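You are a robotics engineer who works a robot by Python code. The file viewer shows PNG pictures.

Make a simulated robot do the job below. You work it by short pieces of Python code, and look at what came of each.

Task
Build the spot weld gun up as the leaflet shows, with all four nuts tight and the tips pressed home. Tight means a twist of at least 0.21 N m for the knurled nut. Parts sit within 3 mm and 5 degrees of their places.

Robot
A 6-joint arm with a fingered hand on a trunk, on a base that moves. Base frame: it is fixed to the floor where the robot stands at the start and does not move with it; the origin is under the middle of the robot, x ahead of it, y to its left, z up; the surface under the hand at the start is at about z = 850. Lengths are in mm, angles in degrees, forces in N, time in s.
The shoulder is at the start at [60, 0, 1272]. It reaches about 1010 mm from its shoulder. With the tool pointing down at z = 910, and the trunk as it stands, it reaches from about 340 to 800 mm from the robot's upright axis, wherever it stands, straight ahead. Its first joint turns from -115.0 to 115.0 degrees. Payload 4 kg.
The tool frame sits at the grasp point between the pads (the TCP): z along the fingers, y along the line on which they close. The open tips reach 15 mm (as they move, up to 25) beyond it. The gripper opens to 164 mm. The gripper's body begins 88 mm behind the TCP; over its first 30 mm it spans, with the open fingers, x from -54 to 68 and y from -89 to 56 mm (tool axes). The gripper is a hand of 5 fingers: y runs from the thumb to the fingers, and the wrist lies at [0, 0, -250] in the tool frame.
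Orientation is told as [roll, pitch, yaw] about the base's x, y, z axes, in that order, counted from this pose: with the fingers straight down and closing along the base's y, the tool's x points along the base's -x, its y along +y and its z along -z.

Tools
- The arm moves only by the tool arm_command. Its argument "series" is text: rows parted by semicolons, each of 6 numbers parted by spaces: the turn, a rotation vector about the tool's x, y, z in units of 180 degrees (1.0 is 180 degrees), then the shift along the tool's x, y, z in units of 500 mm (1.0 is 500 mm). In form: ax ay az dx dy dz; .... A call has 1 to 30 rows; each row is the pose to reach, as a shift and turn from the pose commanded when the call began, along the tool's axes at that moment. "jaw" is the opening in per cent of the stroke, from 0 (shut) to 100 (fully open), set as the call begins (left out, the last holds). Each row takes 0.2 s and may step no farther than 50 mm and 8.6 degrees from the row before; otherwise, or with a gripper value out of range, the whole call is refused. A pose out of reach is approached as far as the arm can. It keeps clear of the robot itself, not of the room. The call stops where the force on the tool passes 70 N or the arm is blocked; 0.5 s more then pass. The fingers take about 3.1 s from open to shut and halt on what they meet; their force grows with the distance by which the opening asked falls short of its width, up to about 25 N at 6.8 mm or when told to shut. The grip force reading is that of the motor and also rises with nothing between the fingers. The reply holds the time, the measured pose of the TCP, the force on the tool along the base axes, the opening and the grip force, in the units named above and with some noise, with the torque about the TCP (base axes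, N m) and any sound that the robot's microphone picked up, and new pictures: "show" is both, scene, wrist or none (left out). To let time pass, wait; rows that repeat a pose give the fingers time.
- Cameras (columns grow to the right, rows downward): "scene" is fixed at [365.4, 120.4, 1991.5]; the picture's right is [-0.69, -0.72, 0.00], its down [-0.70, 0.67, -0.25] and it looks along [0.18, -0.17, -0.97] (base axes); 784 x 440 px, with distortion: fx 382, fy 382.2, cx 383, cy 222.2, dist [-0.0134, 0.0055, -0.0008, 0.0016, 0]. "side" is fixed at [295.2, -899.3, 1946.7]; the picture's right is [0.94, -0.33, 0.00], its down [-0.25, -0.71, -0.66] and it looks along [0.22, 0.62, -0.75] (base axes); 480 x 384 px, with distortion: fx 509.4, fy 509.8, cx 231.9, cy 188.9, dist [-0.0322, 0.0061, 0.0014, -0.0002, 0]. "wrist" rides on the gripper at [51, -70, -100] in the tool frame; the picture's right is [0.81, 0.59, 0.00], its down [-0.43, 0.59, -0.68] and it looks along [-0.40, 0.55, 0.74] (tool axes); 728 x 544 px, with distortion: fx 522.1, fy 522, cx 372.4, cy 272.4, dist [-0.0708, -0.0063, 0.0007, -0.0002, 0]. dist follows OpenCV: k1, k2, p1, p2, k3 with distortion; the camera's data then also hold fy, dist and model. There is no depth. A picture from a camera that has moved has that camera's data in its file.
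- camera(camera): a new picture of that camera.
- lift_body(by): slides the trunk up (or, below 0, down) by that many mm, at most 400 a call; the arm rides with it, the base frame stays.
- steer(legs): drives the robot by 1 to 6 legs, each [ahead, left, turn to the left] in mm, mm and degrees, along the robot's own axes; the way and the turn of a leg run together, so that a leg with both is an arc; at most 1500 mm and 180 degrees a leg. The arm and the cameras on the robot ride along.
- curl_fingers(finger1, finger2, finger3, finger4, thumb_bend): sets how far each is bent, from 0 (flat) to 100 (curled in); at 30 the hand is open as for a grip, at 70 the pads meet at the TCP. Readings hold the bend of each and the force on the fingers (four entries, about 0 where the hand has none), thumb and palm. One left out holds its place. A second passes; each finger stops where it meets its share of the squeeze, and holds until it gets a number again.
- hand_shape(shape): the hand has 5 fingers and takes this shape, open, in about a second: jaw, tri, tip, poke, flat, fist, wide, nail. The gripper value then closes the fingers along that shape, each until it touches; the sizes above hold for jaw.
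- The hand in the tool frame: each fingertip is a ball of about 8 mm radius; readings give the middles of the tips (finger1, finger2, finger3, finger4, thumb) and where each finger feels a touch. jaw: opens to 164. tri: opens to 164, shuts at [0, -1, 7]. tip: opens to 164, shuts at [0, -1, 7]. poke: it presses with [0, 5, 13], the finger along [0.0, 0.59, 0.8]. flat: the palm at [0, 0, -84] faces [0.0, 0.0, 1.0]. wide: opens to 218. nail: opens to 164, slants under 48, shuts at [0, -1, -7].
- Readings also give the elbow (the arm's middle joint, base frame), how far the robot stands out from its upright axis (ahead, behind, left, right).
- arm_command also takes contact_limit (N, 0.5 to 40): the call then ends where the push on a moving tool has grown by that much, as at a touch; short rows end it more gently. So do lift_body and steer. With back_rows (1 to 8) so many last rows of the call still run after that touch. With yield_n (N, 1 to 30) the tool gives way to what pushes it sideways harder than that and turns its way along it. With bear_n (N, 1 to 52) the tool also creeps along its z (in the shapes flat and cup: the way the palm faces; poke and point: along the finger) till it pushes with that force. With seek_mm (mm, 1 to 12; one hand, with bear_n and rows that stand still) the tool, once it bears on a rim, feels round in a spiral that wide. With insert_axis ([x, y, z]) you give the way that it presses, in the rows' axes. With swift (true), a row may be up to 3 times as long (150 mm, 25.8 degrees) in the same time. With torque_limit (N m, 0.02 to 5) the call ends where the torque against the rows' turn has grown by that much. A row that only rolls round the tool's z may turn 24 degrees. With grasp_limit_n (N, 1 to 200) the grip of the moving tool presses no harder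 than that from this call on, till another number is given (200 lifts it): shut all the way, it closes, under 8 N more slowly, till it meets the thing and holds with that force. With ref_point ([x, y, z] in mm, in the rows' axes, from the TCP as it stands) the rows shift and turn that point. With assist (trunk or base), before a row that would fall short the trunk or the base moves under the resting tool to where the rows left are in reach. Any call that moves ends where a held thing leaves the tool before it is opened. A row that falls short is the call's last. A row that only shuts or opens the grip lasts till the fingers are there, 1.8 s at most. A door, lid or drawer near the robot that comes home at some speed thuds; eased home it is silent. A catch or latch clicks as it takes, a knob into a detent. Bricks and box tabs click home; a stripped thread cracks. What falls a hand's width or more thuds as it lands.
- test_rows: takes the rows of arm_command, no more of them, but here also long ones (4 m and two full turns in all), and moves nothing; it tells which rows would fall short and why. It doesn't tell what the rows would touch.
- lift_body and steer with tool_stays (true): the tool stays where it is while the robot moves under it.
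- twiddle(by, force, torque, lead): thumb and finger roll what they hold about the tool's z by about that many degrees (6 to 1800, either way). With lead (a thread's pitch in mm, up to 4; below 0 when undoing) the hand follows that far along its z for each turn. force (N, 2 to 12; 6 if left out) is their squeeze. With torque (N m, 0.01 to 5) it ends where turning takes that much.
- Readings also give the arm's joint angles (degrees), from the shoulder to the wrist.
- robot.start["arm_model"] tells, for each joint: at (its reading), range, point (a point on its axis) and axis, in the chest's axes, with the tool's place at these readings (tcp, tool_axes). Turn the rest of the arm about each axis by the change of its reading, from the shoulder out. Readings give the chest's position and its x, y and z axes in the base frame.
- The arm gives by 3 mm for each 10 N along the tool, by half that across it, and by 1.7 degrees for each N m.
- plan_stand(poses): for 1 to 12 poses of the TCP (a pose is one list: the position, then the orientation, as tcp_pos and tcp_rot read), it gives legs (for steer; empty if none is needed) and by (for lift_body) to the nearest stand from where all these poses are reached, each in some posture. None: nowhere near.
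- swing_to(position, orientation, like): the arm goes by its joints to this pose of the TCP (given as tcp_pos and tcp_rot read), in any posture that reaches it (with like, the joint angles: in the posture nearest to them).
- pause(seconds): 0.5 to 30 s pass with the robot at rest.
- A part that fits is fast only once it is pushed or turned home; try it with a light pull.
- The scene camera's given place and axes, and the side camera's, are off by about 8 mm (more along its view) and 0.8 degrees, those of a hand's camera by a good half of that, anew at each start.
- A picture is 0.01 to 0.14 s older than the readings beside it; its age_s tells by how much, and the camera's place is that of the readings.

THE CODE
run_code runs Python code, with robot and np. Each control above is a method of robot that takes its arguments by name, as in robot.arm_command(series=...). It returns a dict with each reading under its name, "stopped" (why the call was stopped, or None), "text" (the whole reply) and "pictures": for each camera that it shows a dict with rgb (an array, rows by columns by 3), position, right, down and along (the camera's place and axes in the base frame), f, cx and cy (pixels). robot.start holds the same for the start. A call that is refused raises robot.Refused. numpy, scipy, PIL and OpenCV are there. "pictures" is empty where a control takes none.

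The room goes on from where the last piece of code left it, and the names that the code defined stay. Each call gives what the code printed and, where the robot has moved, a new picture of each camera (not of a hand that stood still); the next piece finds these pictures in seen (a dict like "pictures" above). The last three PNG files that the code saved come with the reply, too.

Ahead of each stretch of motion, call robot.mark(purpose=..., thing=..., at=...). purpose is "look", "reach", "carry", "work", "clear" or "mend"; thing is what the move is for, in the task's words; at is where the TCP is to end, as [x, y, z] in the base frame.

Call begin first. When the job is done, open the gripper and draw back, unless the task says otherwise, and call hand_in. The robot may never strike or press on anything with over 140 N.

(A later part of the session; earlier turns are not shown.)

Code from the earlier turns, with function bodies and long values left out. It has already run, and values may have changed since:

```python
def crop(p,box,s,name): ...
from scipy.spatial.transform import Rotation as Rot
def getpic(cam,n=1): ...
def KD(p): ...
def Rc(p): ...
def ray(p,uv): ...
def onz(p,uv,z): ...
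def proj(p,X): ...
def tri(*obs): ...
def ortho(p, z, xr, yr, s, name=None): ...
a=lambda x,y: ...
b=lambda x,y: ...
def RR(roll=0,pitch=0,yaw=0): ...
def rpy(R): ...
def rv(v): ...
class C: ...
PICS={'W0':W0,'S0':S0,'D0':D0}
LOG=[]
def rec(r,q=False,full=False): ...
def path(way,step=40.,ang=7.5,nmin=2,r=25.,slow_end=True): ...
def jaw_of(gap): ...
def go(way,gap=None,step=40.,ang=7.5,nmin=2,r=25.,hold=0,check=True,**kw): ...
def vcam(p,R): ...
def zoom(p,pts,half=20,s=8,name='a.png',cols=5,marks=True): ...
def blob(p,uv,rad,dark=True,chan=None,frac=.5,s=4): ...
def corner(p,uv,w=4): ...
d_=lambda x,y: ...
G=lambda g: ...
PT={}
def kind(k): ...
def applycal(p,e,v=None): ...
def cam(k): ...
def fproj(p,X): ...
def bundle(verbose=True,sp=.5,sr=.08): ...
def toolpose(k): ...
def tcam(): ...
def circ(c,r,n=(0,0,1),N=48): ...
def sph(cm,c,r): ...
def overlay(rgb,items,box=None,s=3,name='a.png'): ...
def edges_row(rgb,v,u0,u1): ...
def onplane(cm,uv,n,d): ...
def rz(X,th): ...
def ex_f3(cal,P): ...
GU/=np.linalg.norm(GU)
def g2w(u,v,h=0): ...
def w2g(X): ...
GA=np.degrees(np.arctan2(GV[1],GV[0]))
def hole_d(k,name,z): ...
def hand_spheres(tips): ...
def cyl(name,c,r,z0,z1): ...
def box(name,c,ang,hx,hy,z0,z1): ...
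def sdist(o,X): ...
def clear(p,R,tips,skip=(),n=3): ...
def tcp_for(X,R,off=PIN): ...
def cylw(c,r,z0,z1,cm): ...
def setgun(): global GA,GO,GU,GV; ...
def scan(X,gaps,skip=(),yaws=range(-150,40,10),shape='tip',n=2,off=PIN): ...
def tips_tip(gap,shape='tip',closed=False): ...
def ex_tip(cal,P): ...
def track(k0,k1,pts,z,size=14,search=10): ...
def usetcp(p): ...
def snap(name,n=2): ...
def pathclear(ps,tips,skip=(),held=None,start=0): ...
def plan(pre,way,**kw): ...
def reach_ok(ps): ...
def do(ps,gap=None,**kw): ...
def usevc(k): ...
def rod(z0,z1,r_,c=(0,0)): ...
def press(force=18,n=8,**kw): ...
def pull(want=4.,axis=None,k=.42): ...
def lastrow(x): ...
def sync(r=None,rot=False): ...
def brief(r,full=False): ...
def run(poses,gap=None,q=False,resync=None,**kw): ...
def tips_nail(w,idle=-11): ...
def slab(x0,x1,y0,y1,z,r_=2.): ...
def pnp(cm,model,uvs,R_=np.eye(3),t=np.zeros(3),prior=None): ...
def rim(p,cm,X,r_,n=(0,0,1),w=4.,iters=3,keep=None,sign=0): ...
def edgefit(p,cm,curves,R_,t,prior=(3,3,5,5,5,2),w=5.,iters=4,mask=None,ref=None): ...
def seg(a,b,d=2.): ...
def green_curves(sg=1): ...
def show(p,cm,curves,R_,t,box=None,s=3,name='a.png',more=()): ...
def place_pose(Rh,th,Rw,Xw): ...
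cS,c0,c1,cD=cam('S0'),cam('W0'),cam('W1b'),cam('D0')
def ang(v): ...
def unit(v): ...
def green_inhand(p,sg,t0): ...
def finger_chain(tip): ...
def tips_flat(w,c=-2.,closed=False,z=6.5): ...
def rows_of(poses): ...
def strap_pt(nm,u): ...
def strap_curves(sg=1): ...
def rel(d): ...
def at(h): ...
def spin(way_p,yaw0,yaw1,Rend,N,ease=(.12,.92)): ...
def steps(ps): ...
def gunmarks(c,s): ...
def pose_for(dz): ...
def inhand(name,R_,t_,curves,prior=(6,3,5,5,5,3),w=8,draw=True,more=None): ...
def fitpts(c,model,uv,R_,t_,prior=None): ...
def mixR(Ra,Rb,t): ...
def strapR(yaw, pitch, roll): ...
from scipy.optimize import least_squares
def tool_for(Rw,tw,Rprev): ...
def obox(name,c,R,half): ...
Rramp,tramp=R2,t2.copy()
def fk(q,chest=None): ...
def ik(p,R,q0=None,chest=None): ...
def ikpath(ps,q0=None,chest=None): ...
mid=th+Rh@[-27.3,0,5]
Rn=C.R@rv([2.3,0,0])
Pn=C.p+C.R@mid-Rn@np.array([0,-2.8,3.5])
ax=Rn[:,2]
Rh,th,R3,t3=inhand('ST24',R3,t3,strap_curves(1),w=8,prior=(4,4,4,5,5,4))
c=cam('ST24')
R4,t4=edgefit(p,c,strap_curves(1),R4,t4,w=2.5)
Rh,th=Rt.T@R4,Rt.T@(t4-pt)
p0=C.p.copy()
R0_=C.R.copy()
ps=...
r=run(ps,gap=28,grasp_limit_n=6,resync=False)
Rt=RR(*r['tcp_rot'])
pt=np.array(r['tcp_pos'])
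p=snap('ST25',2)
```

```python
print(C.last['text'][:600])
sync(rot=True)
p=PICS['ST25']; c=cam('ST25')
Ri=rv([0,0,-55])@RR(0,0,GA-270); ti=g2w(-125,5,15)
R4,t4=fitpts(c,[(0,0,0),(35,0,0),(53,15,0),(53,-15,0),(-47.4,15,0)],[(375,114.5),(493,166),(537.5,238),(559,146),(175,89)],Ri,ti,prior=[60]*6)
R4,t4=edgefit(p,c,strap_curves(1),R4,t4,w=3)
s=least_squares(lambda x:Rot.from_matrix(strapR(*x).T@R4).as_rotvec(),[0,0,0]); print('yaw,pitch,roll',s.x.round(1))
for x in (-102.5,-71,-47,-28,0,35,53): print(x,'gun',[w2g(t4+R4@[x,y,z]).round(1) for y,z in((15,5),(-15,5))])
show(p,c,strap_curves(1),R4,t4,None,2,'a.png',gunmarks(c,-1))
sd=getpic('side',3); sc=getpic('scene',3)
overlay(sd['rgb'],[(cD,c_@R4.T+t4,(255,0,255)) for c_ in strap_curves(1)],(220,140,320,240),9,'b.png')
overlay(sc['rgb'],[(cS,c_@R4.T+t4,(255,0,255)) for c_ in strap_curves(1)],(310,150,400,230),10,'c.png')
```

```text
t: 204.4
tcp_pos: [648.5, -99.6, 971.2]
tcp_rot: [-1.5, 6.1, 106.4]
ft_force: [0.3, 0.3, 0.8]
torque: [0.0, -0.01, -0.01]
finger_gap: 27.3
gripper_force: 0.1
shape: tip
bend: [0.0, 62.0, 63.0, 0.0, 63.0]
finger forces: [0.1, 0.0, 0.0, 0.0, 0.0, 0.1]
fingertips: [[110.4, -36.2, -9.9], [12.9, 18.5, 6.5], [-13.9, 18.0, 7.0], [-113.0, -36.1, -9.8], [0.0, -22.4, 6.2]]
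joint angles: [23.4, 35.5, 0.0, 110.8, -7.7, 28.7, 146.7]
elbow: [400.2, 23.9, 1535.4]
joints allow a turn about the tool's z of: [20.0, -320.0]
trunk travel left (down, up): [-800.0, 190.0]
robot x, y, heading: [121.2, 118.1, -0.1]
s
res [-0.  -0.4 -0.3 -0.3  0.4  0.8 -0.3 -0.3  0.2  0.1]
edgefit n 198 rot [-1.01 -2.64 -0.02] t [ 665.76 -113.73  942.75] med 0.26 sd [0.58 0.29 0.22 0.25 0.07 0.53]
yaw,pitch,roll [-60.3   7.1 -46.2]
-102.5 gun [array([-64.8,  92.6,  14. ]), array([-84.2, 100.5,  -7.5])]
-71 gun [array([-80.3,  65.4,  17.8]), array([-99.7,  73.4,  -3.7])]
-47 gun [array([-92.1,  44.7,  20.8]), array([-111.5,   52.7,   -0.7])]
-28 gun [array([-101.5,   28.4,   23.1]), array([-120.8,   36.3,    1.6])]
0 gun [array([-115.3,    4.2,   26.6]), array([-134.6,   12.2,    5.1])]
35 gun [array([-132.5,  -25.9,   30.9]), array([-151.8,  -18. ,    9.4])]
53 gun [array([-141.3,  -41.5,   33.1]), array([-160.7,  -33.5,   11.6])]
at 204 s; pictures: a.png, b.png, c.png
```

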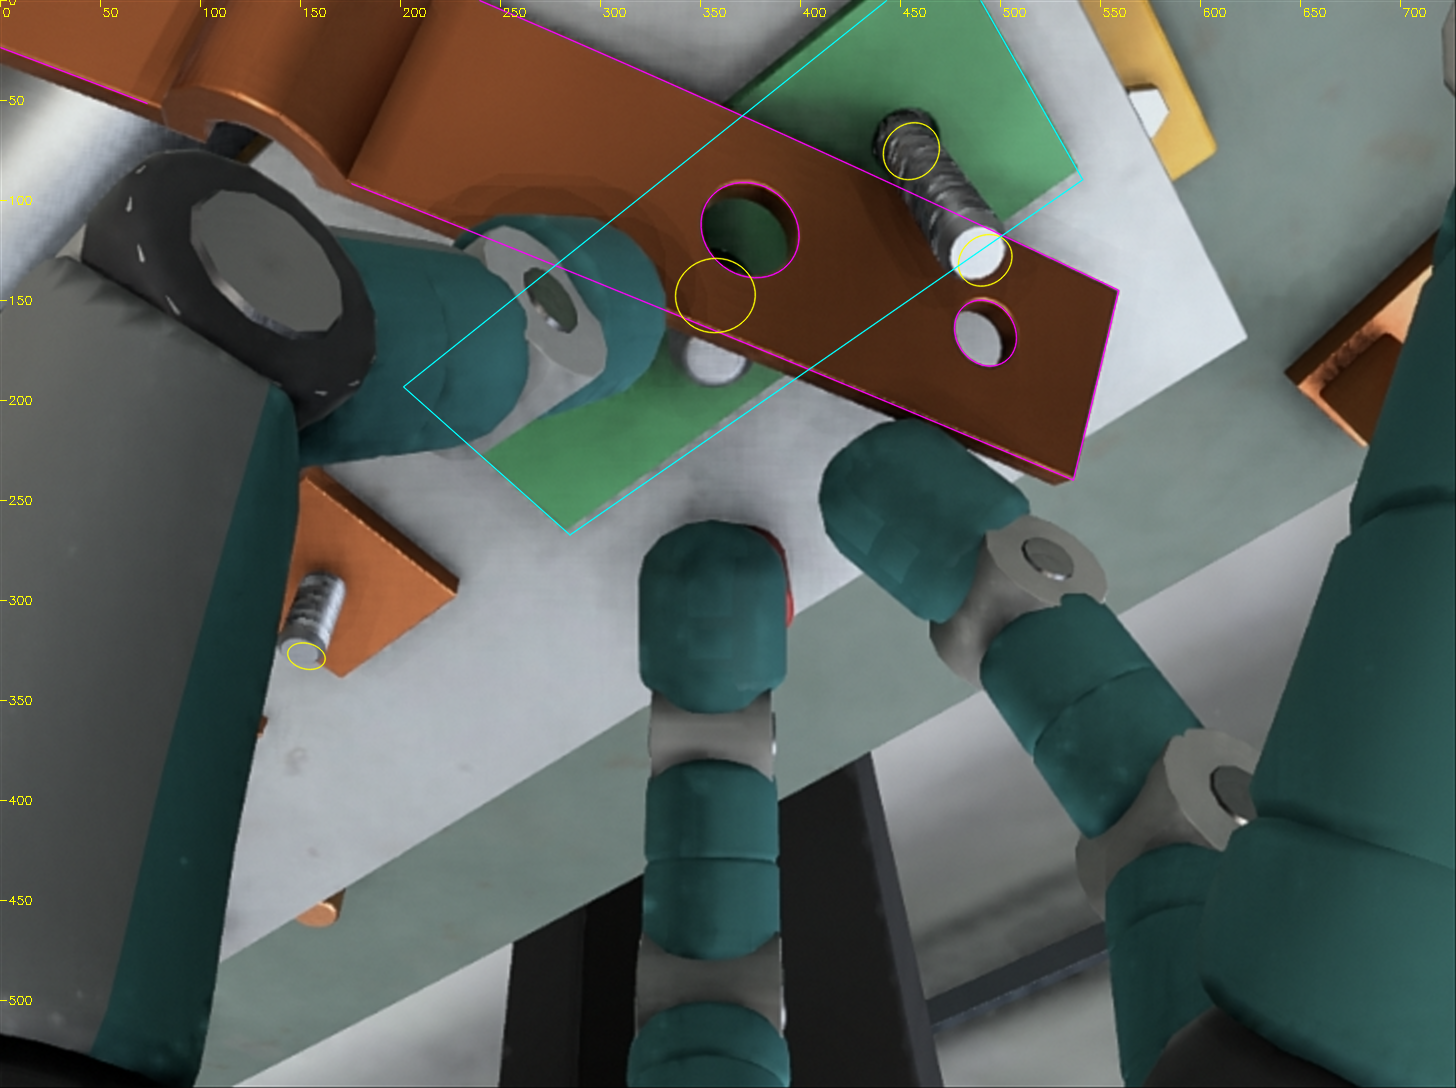

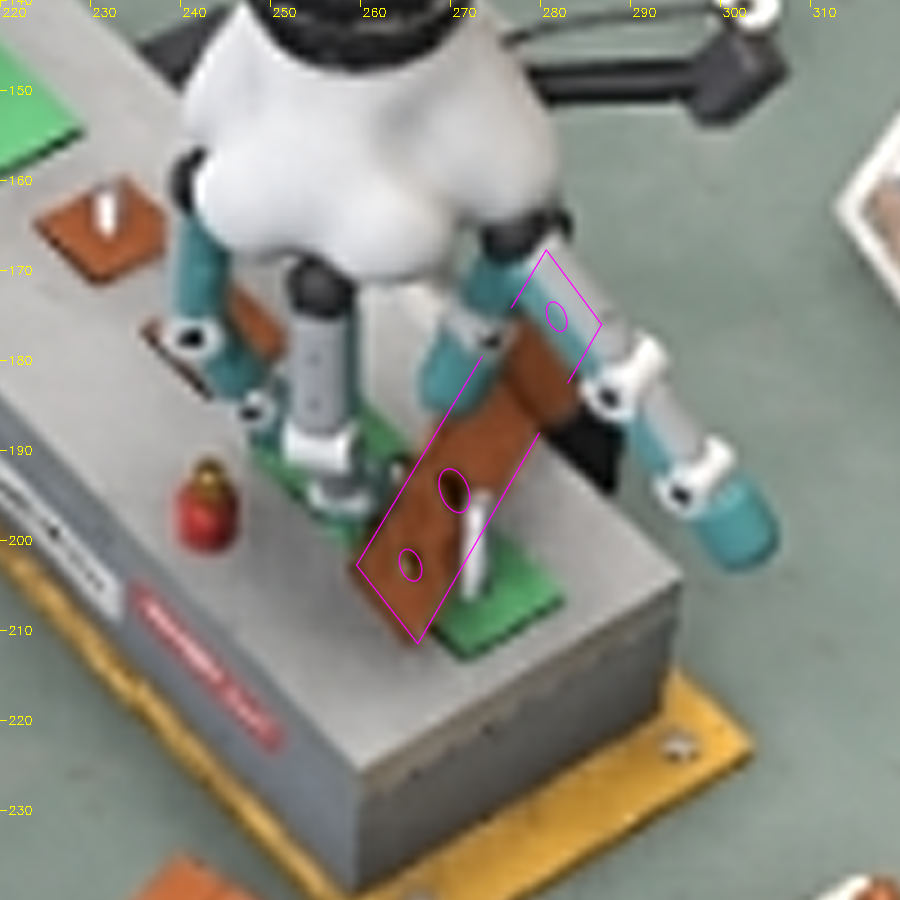

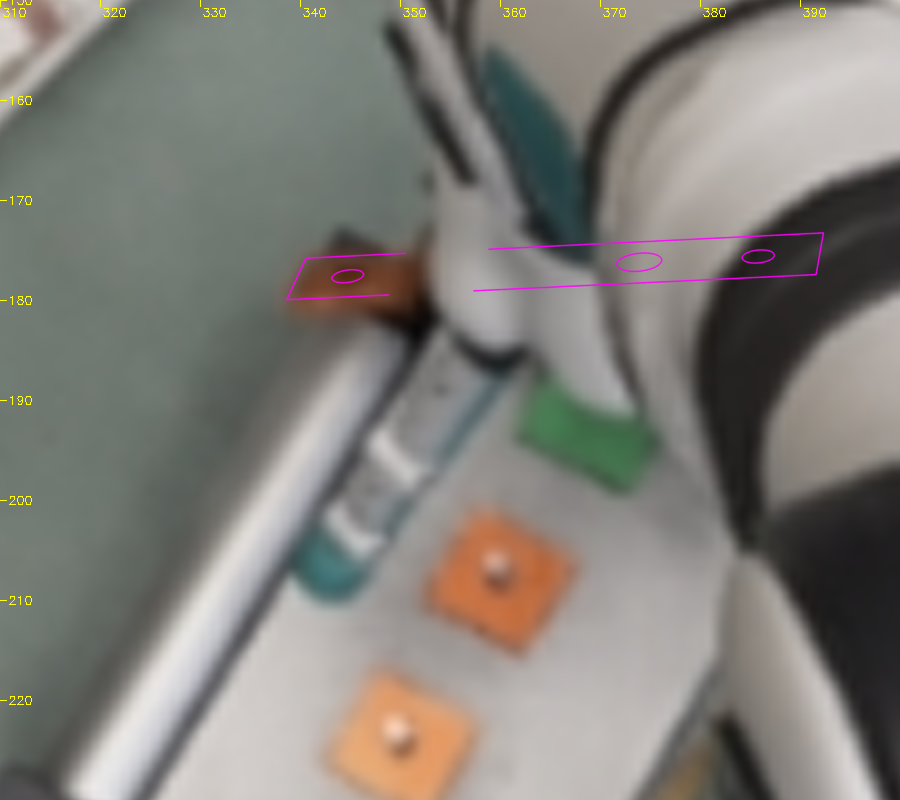

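```python
Rlean,tlean=R4.copy(),t4.copy()
for k in('ST1','ST2','ST3','ST4','ST5'):
    r=PICS[k]['r']; print(k,r['t'],r['tcp_pos'],r['gripper_force'])
for k,nm in(('ST3','a.png'),('ST4','b.png')):
    p=PICS[k]; c=cam(k); r=p['r']; Rt=RR(*r['tcp_rot']); pt=np.array(r['tcp_pos'])
    R_=Rt.copy(); t_=pt+Rt@np.array([31,-4,3.])
    for w in(14,5): R_,t_=edgefit(p,c,strap_curves(1),R_,t_,w=w,prior=(4,4,4,5,5,4))
    Rh_,th_=Rt.T@R_,Rt.T@(t_-pt)
    print(k,[(th_+Rh_@q).round(1) for q in ([-43,15,0],[-19,15,0],[-31,-15,0])],Rot.from_matrix(Rh_).as_rotvec(degrees=True),r.get('touch'))
    show(p,c,strap_curves(1),R_,t_,None,2,nm)
print('idle fingers in holds')
for x in LOG:
    if x.get('shape')=='tip' and x['gripper_force']>3: print(x['t'],x['gripper_force'],x['finger_gap'],x['fingertips'][0],x['fingertips'][3],x['fingertips'][1],x['fingertips'][4],(x.get('touch') or [0]*5)[4])
```

```text
ST1 151.7 [464.7, 313.4, 924.6] 0.1
ST2 152.8 [465.7, 310.4, 889.6] 0.0
ST3 154.0 [465.6, 311.9, 870.5] 0.0
ST4 156.4 [465.6, 312.7, 889.1] 18.3
ST5 162.5 [632.7, -53.8, 1015.0] 0.1
edgefit n 281 rot [-0.32 -0.46  0.26] t [437.24 299.17 865.53] med 0.27 sd [0.26 0.1  0.08 0.06 0.09 0.17]
edgefit n 281 rot [ 0.01  0.   -0.01] t [437.25 299.17 865.53] med 0.26 sd [0.24 0.09 0.07 0.06 0.07 0.14]
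ST3 [array([-12.1,  11.3,   4.9]), array([11.9, 11.2,  5. ]), array([ -0.2, -18.8,   4.7])] [ 0.43 -0.35 -0.25] None
edgefit n 242 rot [ 0.13 -0.61  0.32] t [437.34 299.26 884.65] med 0.36 sd [0.33 0.12 0.11 0.07 0.11 0.2 ]
edgefit n 241 rot [ 0.07 -0.03 -0.05] t [437.35 299.31 884.58] med 0.31 sd [0.35 0.13 0.11 0.07 0.12 0.22]
ST4 [array([-12. ,  10.6,   4.1]), array([12. , 10.5,  4.4]), array([ -0.2, -19.4,   4.2])] [-0.   -0.67 -0.27] [None, [11.5, 11.0, 6.2], [-9.9, 10.7, 6.3], None, [-0.5, -19.3, 5.8]]
idle fingers in holds
13.0 17.6 8.0 [102.6, -33.6, -3.5] [-102.3, -35.1, -3.3] [6.5, 7.5, 5.8] [-0.7, -12.9, 5.6] [-1.1, -6.9, 5.4]
16.5 17.9 8.4 [88.4, -29.0, 5.2] [-88.0, -29.0, 5.0] [6.5, 7.5, 5.8] [0.6, -10.9, 6.3] [-1.6, -6.8, 6.1]
17.5 17.6 8.4 [88.4, -29.0, 5.2] [-88.0, -29.0, 5.0] [6.5, 7.5, 5.8] [0.6, -10.9, 6.3] [-0.5, -7.2, 5.7]
19.0 25.1 8.2 [89.3, -29.0, 5.3] [-88.3, -29.6, 4.6] [6.5, 7.5, 5.8] [0.6, -10.9, 6.3] [-1.0, -7.3, 5.8]
20.9 24.9 9.6 [89.3, -29.0, 5.3] [-88.3, -29.6, 4.6] [5.8, 8.5, 5.1] [0.1, -10.4, 4.6] [-0.8, -7.6, 4.5]
21.5 25.0 9.5 [89.3, -29.0, 5.3] [-88.3, -29.6, 4.6] [5.8, 7.5, 6.8] [0.1, -10.4, 4.6] [-0.7, -6.8, 4.6]
22.4 24.9 9.1 [89.3, -29.0, 5.3] [-88.3, -29.6, 4.6] [5.8, 7.5, 6.8] [0.1, -10.4, 4.6] [-1.4, -7.1, 4.5]
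30.3 17.8 7.3 [103.7, -33.4, -2.9] [-104.2, -33.4, -3.3] [5.8, 8.5, 6.4] [0.1, -11.3, 6.3] [-0.1, -6.1, 5.7]
35.0 16.9 7.8 [87.7, -29.0, 6.5] [-88.6, -29.3, 5.6] [5.4, 9.6, 6.1] [0.1, -11.3, 6.3] [0.7, -6.1, 5.8]
36.1 17.5 7.8 [87.7, -29.0, 6.5] [-88.6, -29.3, 5.6] [5.4, 9.6, 6.1] [0.1, -11.3, 6.3] [-1.0, -6.1, 6.4]
37.8 23.7 7.9 [89.0, -29.6, 5.0] [-88.9, -29.4, 5.0] [5.4, 9.6, 6.1] [0.3, -10.4, 5.5] [-0.5, -6.2, 6.9]
39.7 25.0 8.0 [89.0, -29.6, 5.0] [-88.9, -29.4, 5.0] [6.0, 8.2, 5.9] [0.3, -10.4, 5.5] [-1.4, -5.6, 5.5]
40.8 25.1 8.0 [89.0, -29.6, 5.0] [-88.9, -29.4, 5.0] [5.6, 9.2, 5.6] [1.2, -11.3, 5.9] [0.4, -6.5, 6.6]
49.5 21.1 13.1 [112.7, -36.0, -10.4] [-112.2, -36.0, -10.7] [7.4, 10.1, 6.3] [0.4, -15.2, 7.1] [-0.7, -10.4, 6.7]
54.3 24.8 11.7 [89.0, -29.8, 4.2] [-88.7, -28.2, 4.8] [7.3, 9.8, 5.9] [0.0, -13.9, 6.2] [-0.6, -9.2, 6.6]
55.2 24.9 11.7 [89.0, -29.8, 4.2] [-88.7, -28.2, 4.8] [7.3, 9.8, 5.9] [0.0, -13.9, 6.2] [-1.4, -8.7, 6.0]
57.2 25.3 11.7 [89.0, -29.8, 4.2] [-88.7, -28.2, 4.8] [7.3, 9.8, 5.9] [0.6, -13.1, 6.6] [-1.6, -10.0, 7.6]
57.8 24.5 11.7 [89.0, -29.8, 4.2] [-88.7, -28.2, 4.8] [7.3, 9.8, 5.9] [-0.4, -13.8, 5.7] [-1.2, -8.7, 6.3]
67.5 17.8 12.8 [109.3, -35.9, -8.0] [-108.0, -35.4, -6.4] [7.0, 10.2, 6.2] [0.1, -13.6, 5.8] [-0.3, -8.9, 6.3]
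70.8 17.5 11.6 [89.7, -28.7, 5.6] [-92.8, -29.5, 3.8] [8.7, 10.0, 6.4] [-0.5, -14.5, 7.3] [-0.2, -8.9, 6.8]
72.4 17.5 11.6 [89.7, -28.7, 5.6] [-90.3, -28.9, 4.8] [8.7, 10.0, 6.4] [-0.5, -14.5, 7.3] [-0.1, -9.0, 7.5]
74.5 24.3 12.1 [89.7, -28.7, 5.6] [-90.3, -28.9, 4.8] [8.7, 10.0, 6.4] [-0.7, -13.4, 7.3] [0.7, -9.0, 7.0]
75.6 25.1 12.2 [89.7, -28.7, 5.6] [-88.9, -29.4, 5.0] [8.7, 10.0, 6.4] [-0.7, -13.4, 7.3] [0.1, -8.8, 6.6]
155.1 18.0 29.1 [109.1, -35.6, -8.6] [-110.6, -35.0, -8.7] [11.2, 17.1, 5.9] [-0.2, -24.2, 7.0] [-0.3, -19.2, 6.1]
156.4 18.3 28.6 [89.4, -29.3, 5.0] [-100.0, -32.7, -0.4] [10.9, 16.0, 5.7] [-0.2, -24.2, 7.0] [-0.5, -19.3, 5.8]
at 204 s; pictures: a.png, b.png
```

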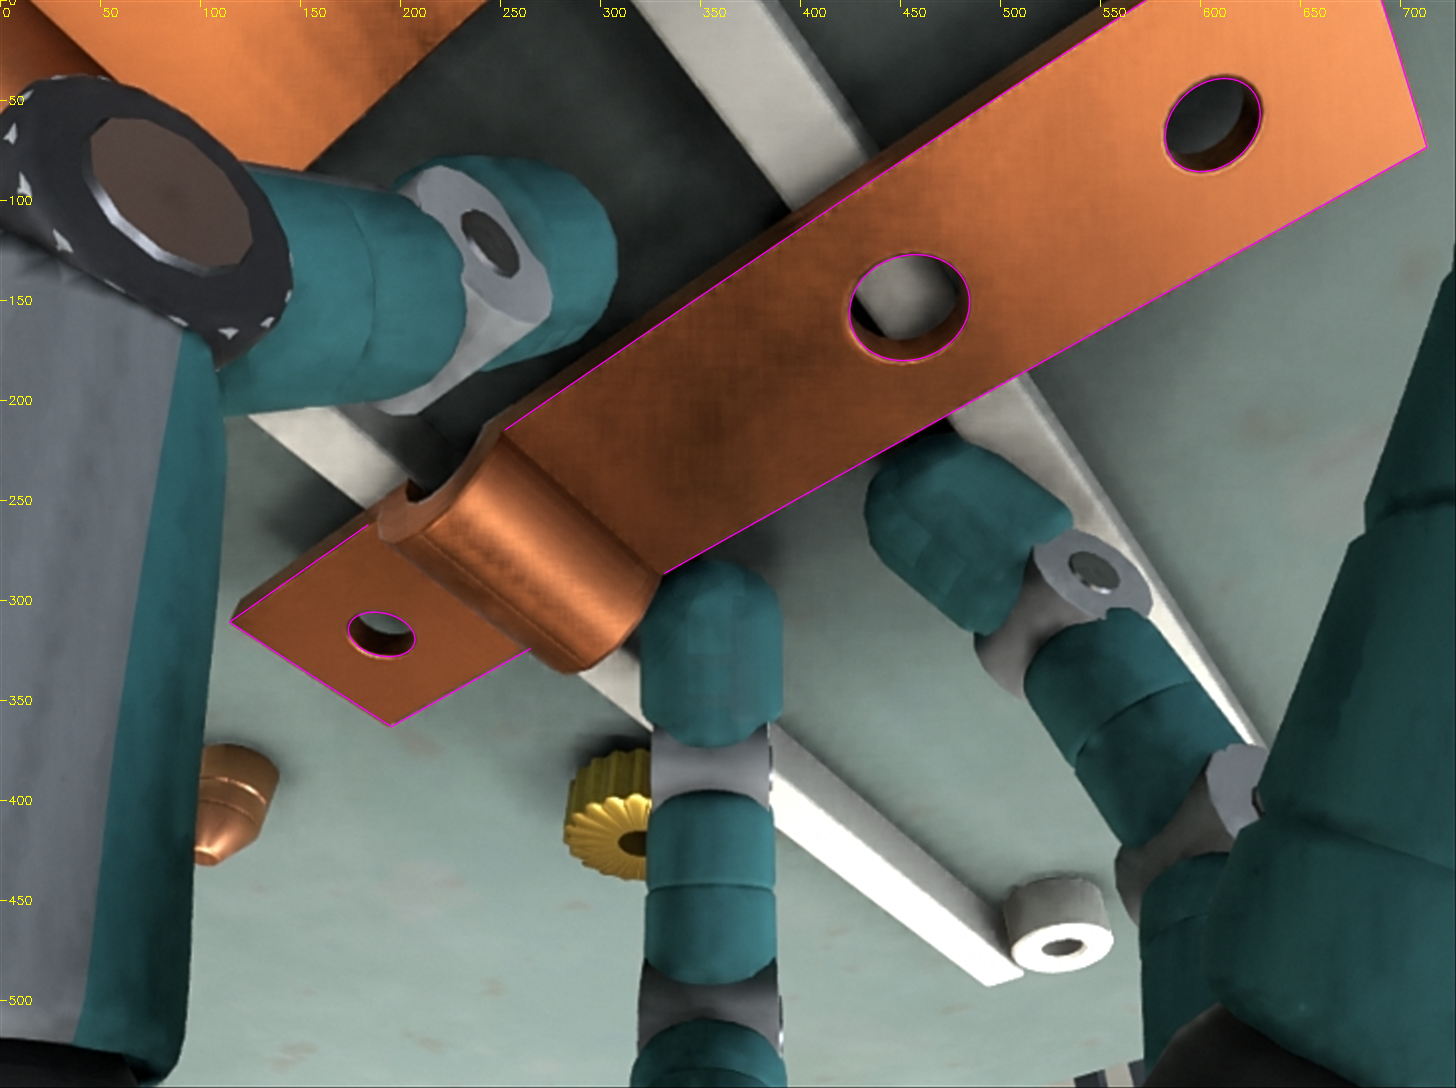

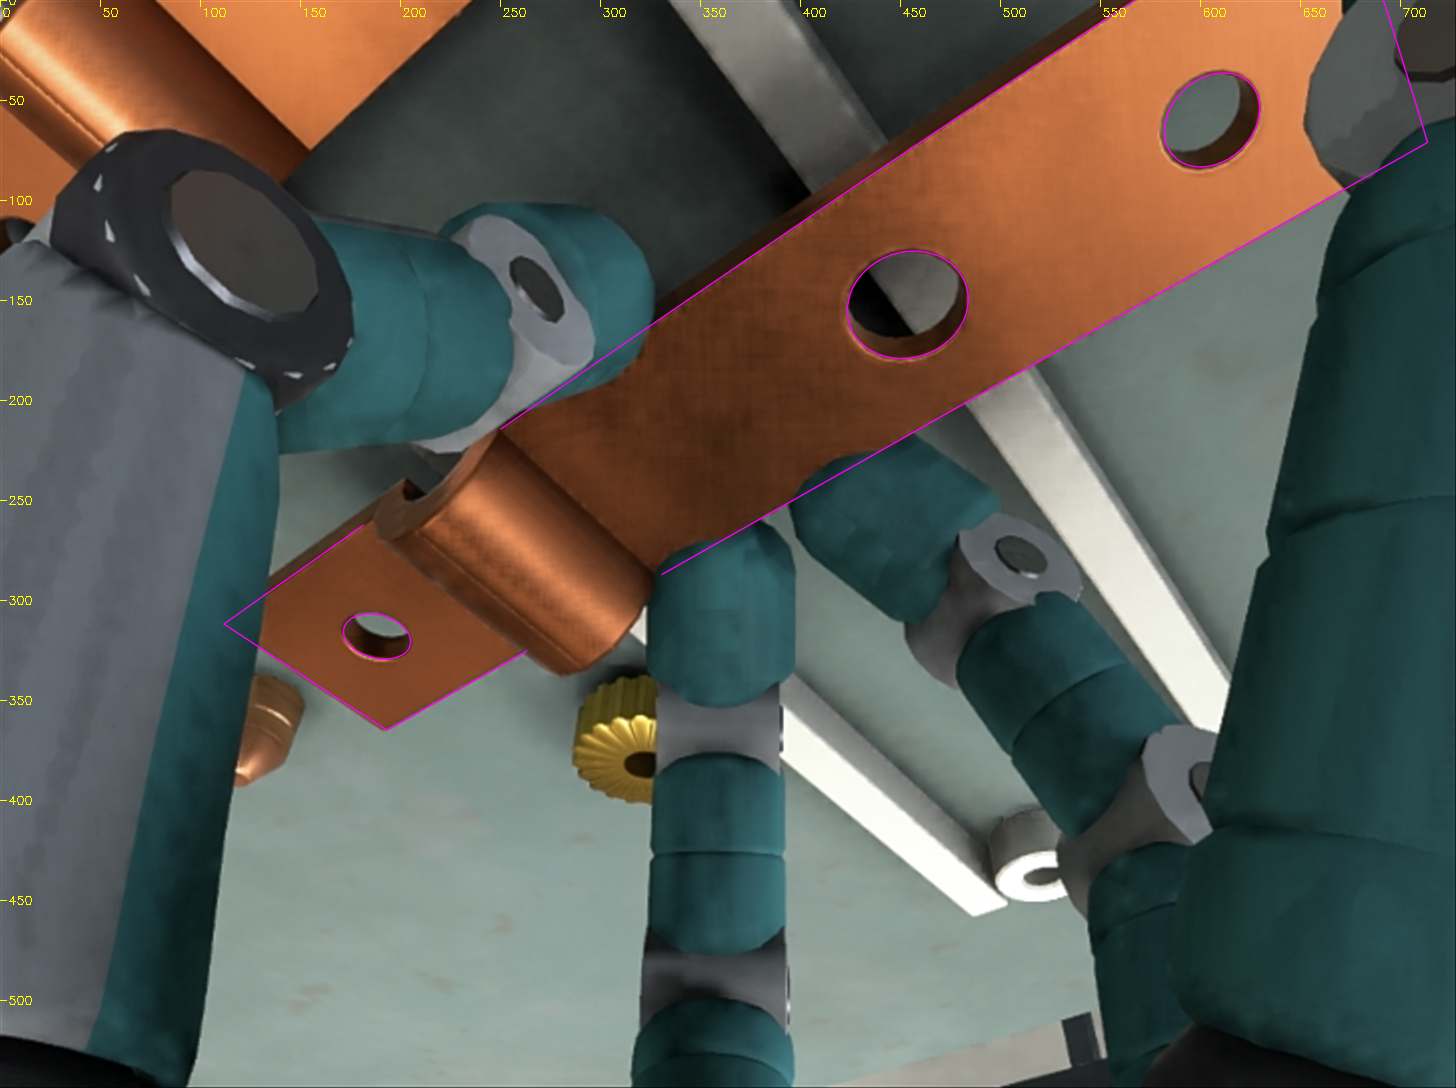

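```python
obox('ramp',tlean+Rlean@[-24.75,0,2.5],Rlean,[77.75,15,2.5]); obox('ramph',tlean+Rlean@[-59.2,0,-3],Rlean,[11,15,7])
e=unit((PT['s1a']-PT['s1c'])*[1,1,0]); yaw=np.degrees(np.arctan2(e[1],e[0]))-180; print(yaw)
Rs=RR(0,0,yaw); ts=np.r_[PT['s1b'][:2],865.8]
Pg=ts+Rs@np.array([30,0,0])-Rs@np.array([0,-2.6,1.8]); print(Pg,clear(Pg,Rs,tips_tip(37.5),skip=('s1','s1h'),n=4))
robot.mark(purpose='reach',thing='copper strap (left)',at=Pg.round(1).tolist())
hov=Pg+[0,0,24]
ps=path([(C.p+[-12,22,38],mixR(C.R,Rs,.06)),(np.array([505,222,1008.]),mixR(C.R,Rs,.92)),(hov+[0,0,55],Rs),(hov,Rs)],step=44,ang=8,r=45)
print(len(ps),steps(ps),pathclear(ps,tips_tip(38))); print(ikpath(ps)[[0,8,-3,-1]].round(0))
r=do(ps,gap=37.5)
print(r['fingertips'],r['joint angles'])
Rh,th,R3,t3=inhand('SU1',Rs,ts,strap_curves(-1),w=14,prior=(2,2,3,5,5,3))
print('strap in tool',[(th+Rh@q).round(1) for q in ([18,15,0],[42,15,0],[30,-15,0])],Rot.from_matrix(Rh).as_rotvec(degrees=True))
```

```text
-162.58937056835055
[484.95 244.65 867.6 ] [(-1.5, 'rail2', 'f3.2'), (2.4, 'table', 'f5.2'), (6.9, 'rail1', 'f2.2'), (24.2, 'gunplate', 'f2.1')]
15 (np.float64(43.1), np.float64(7.9)) [(4.3, 's1h', 'f2.2', 14), (10.4, 'ramp', 'f2.2', 0), (10.9, 's1', 'f5.2', 14), (15.3, 'fitR2', 'f3.2', 0)]
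[[ 22.  33.   0. 113.  -7.  30. 145.   0.]
 [ -6.  16.   0. 137.  -3.  25. 107.   0.]
 [-22.  27.   0. 139.  -0.  14.  95.   0.]
 [-23.  35.   0. 137.  -0.   8.  95.   0.]]
t=208.4 pos [483.2, 242.6, 890.2] rot [0.2, -0.2, -162.6] F [-0.1, -0.4, -0.6] T [0.02, 0.02, -0.02] gap 36.4 gf 0.1 ff [0.0, 0.0, 0.0, 0.1, 0.0, 0.0]
    miss [-1.8 -2.1 -1.4] [-0.3  0.1 -0. ]
[[112.0, -37.2, -10.7], [15.5, 20.5, 6.3], [-15.6, 20.5, 6.9], [-111.5, -35.3, -8.7], [-0.1, -26.6, 6.9]] [-22.1, 35.5, 0.0, 137.3, -1.2, 7.3, 95.8]
edgefit n 263 rot [ 0.79  0.38 -0.11] t [456.37 238.34 867.25] med 0.28 sd [0.32 0.19 0.1  0.08 0.07 0.1 ]
strap in tool [array([-8.8, 11. , 23.3]), array([15.2, 11. , 23.3]), array([  3.2, -19. ,  22.7])] [1.07 0.07 0.09]
at 208 s; pictures: scene, wrist, side, a.png
```

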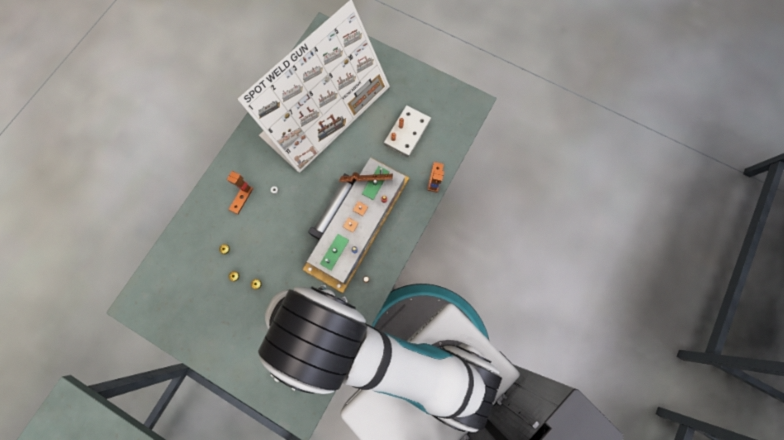

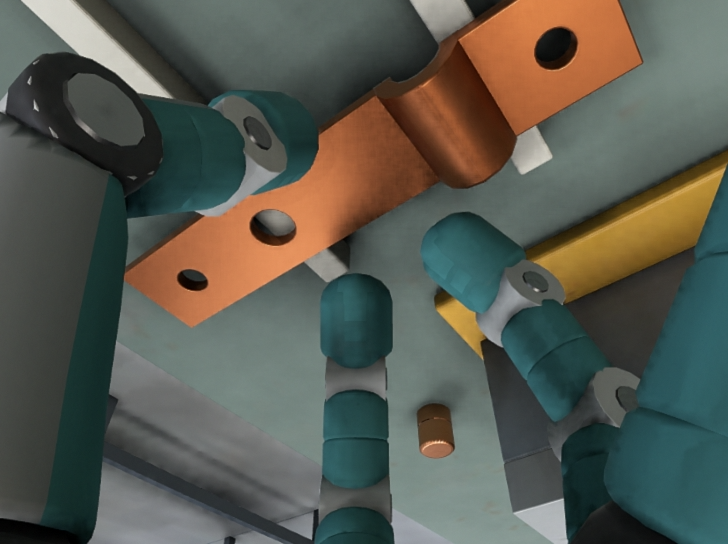

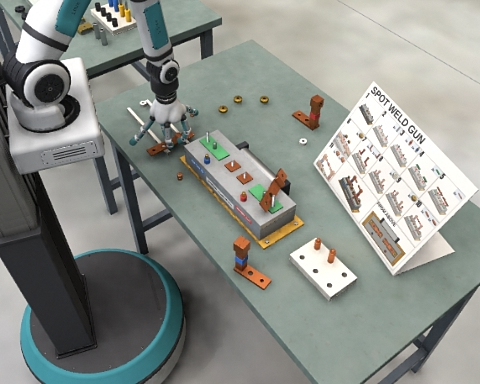

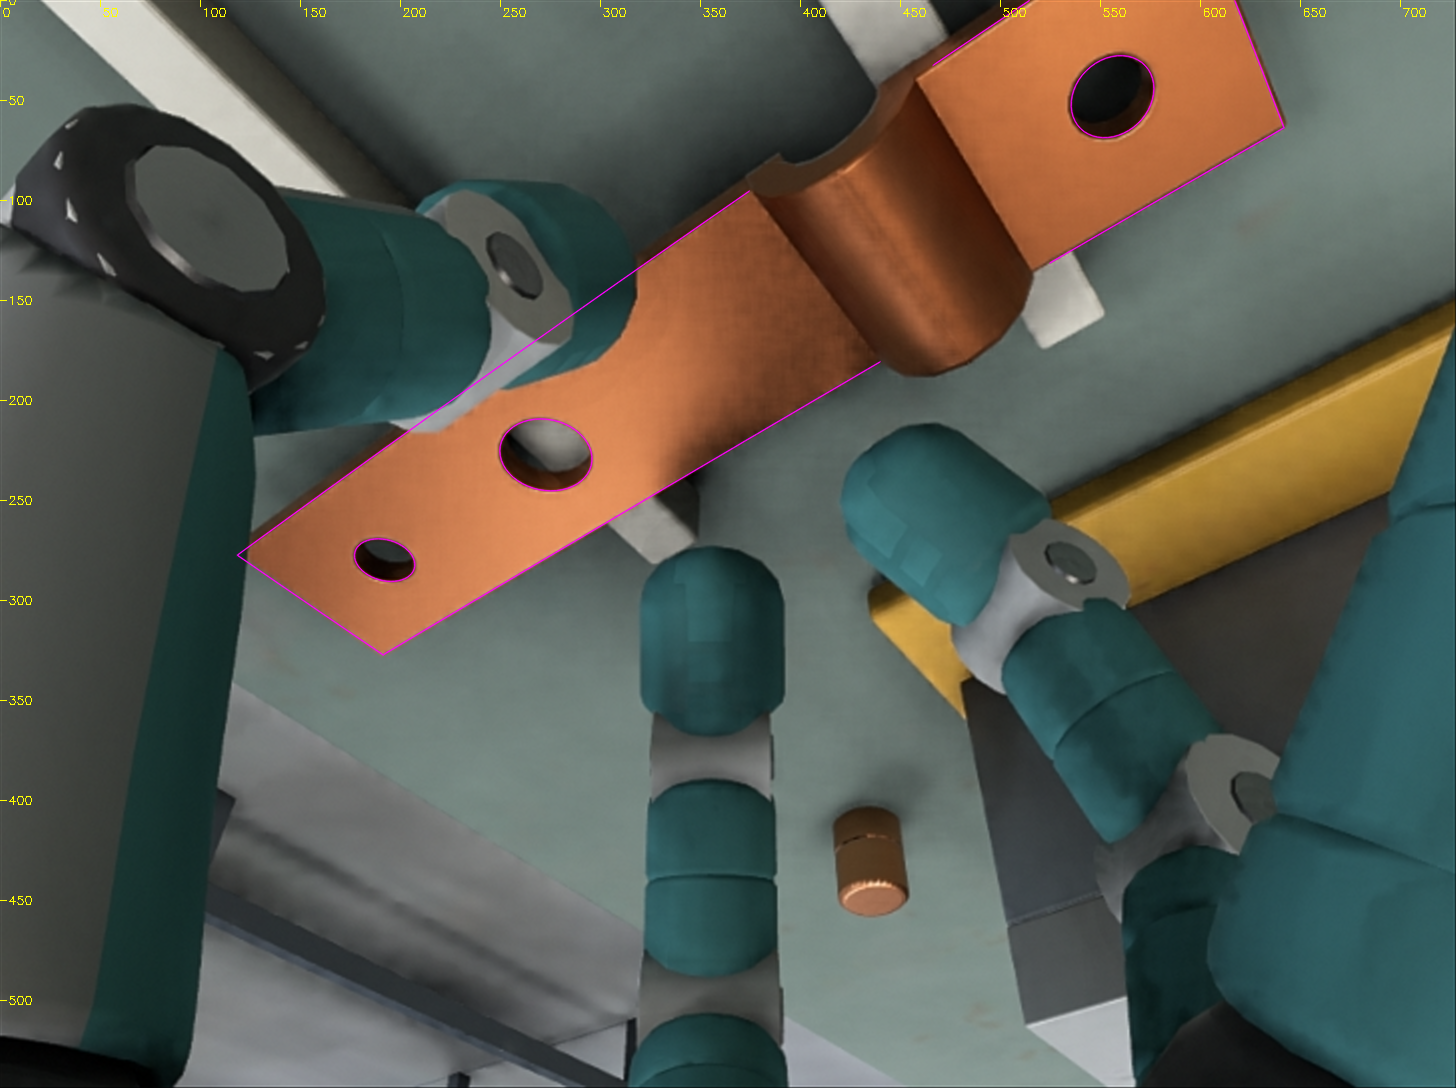

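```python
c=cam('SU1'); n_=R3[:,2]; d_=(t3+R3@[0,0,5])@n_
for uv in((327,281),(347.5,268),(304,261.5),(522,174),(552,157),(438,43),(415,2)):
    print(uv,(R3.T@(onplane(c,uv,n_,d_)-t3)).round(1))
print((R3.T@(onplane(c,(349,239),n_,d_+12.5)-t3)).round(1))
```

```text
(327, 281) [-4.4 29.6  5. ]
(347.5, 268) [ 4.6 29.1  5. ]
(304, 261.5) [-4.8 18.5  5. ]
(522, 174) [65.5 29.9  5. ]
(552, 157) [74.6 29.8  5. ]
(438, 43) [ 65.2 -14.8   5. ]
(415, 2) [ 65.9 -25.6   5. ]
[ 5.8 27.8 17.5]
at 208 s; pictures: none, as the robot has not moved
```

```python
mid=th+Rh@[30.3,0,0]; Pn=C.p+C.R@(mid-np.array([0,-3.0,2.2])); ax=C.R[:,2]
r=run([(Pn-ax*d,C.R) for d in(15,9.5,4.5,1.5,0)],contact_limit=4,resync=False)
print(r['fingertips'])
Rh,th,R3,t3=inhand('SU2',R3,t3,strap_curves(-1),w=8,prior=(2,2,3,5,5,3))
print('strap top in tool',[(th+Rh@q).round(1) for q in ([18,15,0],[42,15,0],[30,-15,0])],Rot.from_matrix(Rh).as_rotvec(degrees=True))
```

```text
t=209.8 pos [487.2, 245.8, 870.5] rot [0.2, -0.2, -162.6] F [-0.4, 0.4, 0.8] T [0.0, -0.04, -0.01] gap 36.4 gf 0.0 ff [0.1, 0.0, 0.0, 0.0, 0.0, 0.0]
    miss [-0.5 -0.5 -0.1] [-0.3  0.1 -0. ]
[[112.0, -37.2, -10.7], [15.5, 20.5, 6.3], [-15.6, 20.5, 6.9], [-111.5, -35.3, -8.7], [-0.1, -26.6, 6.9]]
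edgefit n 278 rot [-0.09 -0.04 -0.06] t [455.74 238.27 867.47] med 0.28 sd [0.24 0.14 0.1  0.06 0.06 0.08]
strap top in tool [array([-14.3,  12.8,   3.4]), array([ 9.7, 12.9,  3.3]), array([ -2.2, -17.2,   2.8])] [0.97 0.09 0.16]
at 210 s; pictures: scene, wrist, side, a.png
```

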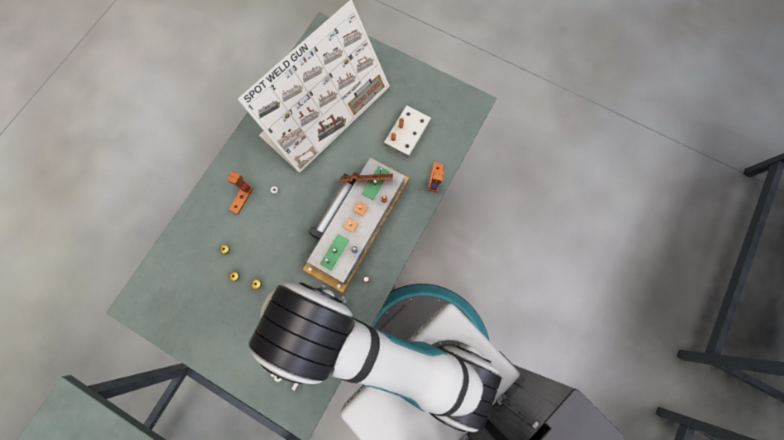

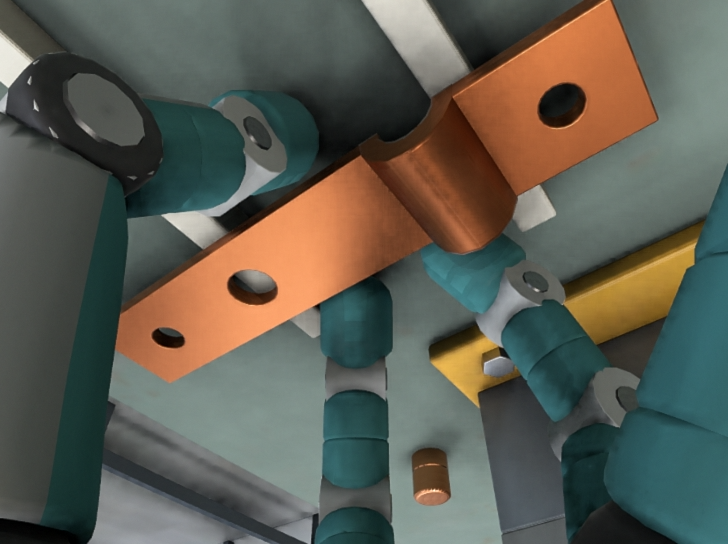

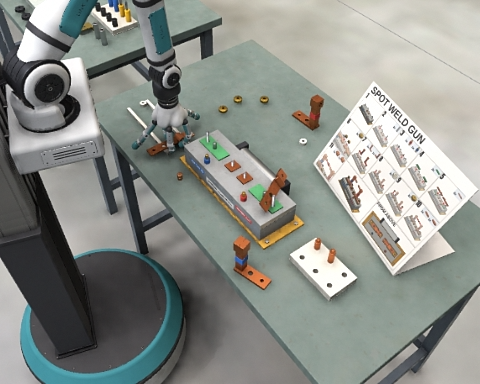

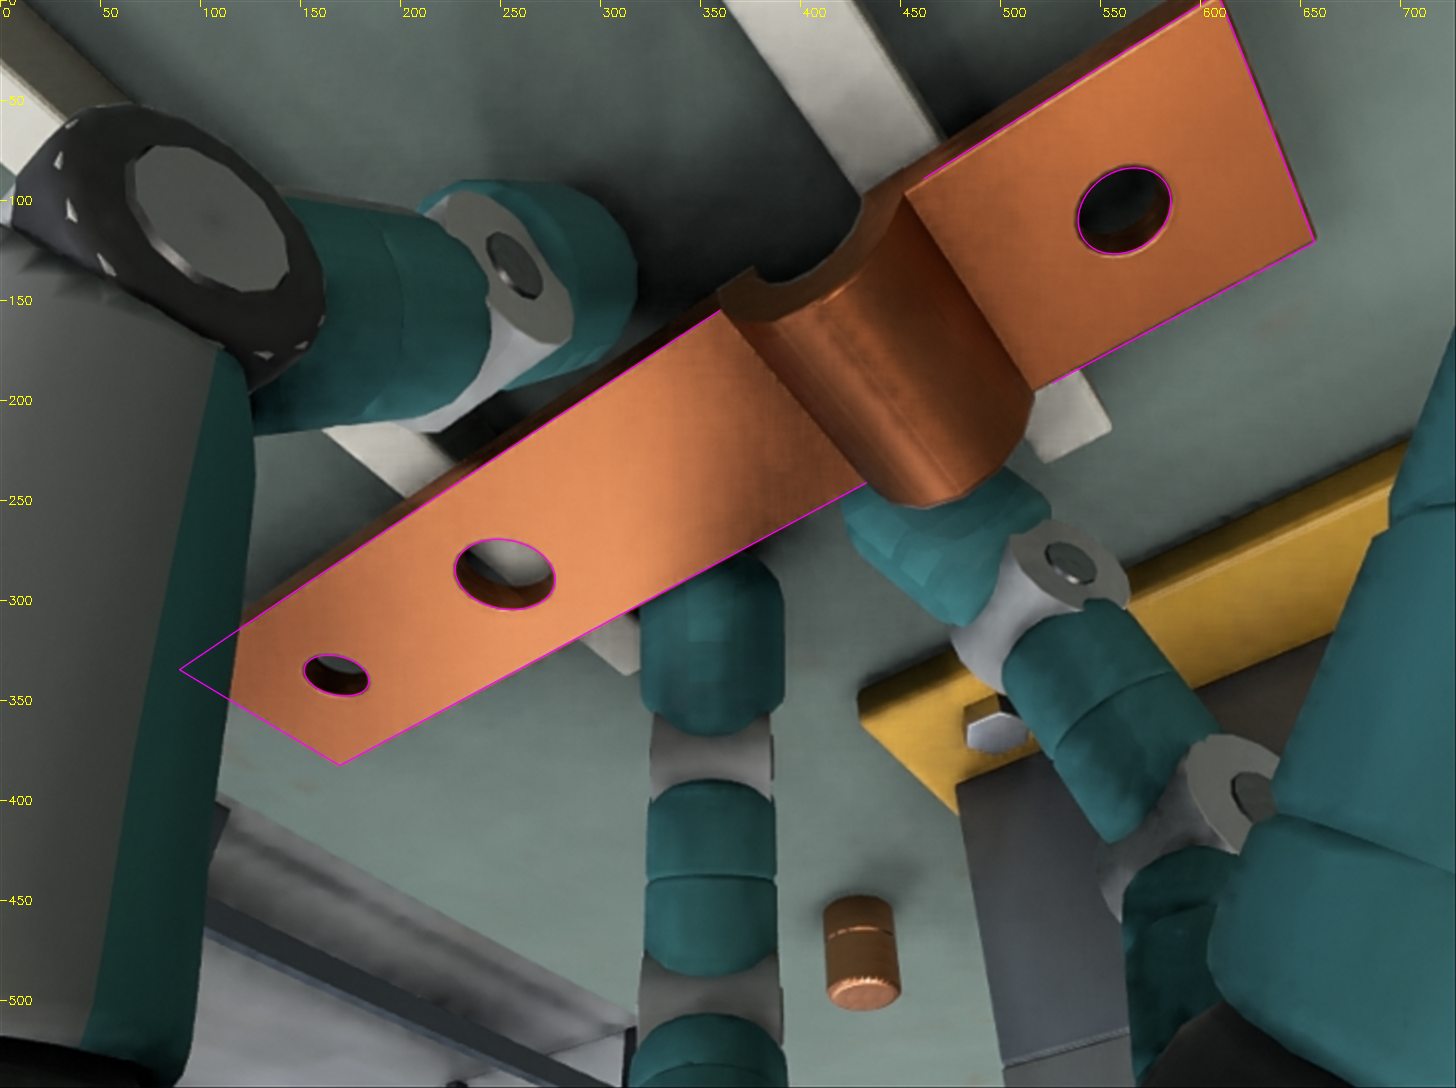

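```python
Pn=C.p+C.R@np.array([-2.0,.4,.7])
r=run([(Pn,C.R)],resync=False)
r=run([(C.p,C.R)]*2,gap=0,grasp_limit_n=16,resync=False); print(r['fingertips'])
Rh,th,R3,t3=inhand('SU3',R3,t3,strap_curves(-1),w=6,prior=(2,2,3,5,5,3),draw=False)
print('strap top in tool',[(th+Rh@q).round(1) for q in ([18,15,0],[42,15,0],[30,-15,0])],Rot.from_matrix(Rh).as_rotvec(degrees=True))
```

```text
t=210.3 pos [487.6, 245.6, 869.0] rot [0.2, -0.2, -162.6] F [-0.1, -0.1, 0.5] T [0.02, 0.0, 0.0] gap 36.4 gf 0.1 ff [0.1, 0.1, 0.0, 0.0, 0.0, 0.0]
    miss [ 1.7  0.2 -0.9] [-0.3  0.1 -0. ]
t=211.8 pos [485.4, 246.8, 869.5] rot [0.2, -0.2, -162.6] F [-0.2, -1.3, 0.1] T [-0.02, 0.01, -0.02] gap 30.6 gf 16.0 ff [0.0, 7.8, 7.3, 0.1, 15.2, 0.0]
    mean force : [-0.14, -0.1, 0.08]
    touch : [None, [10.8, 11.7, 6.0], [-10.7, 12.6, 5.6], None, [0.6, -18.8, 5.8]]
    miss [-0.5  1.4 -0.4] [-0.3  0.1 -0. ]
[[99.4, -32.3, -0.1], [11.0, 17.6, 7.1], [-11.2, 18.8, 5.8], [-100.8, -32.2, -0.3], [-0.1, -23.0, 5.9]]
edgefit n 259 rot [-0.85  0.07  0.09] t [455.31 240.5  867.98] med 0.27 sd [0.26 0.15 0.1  0.07 0.06 0.08]
strap top in tool [array([-12.6,  12. ,   1.7]), array([11.4, 12.1,  1.8]), array([ -0.6, -18. ,   1.7])] [ 0.18 -0.23  0.07]
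at 212 s; pictures: scene, wrist, side
```

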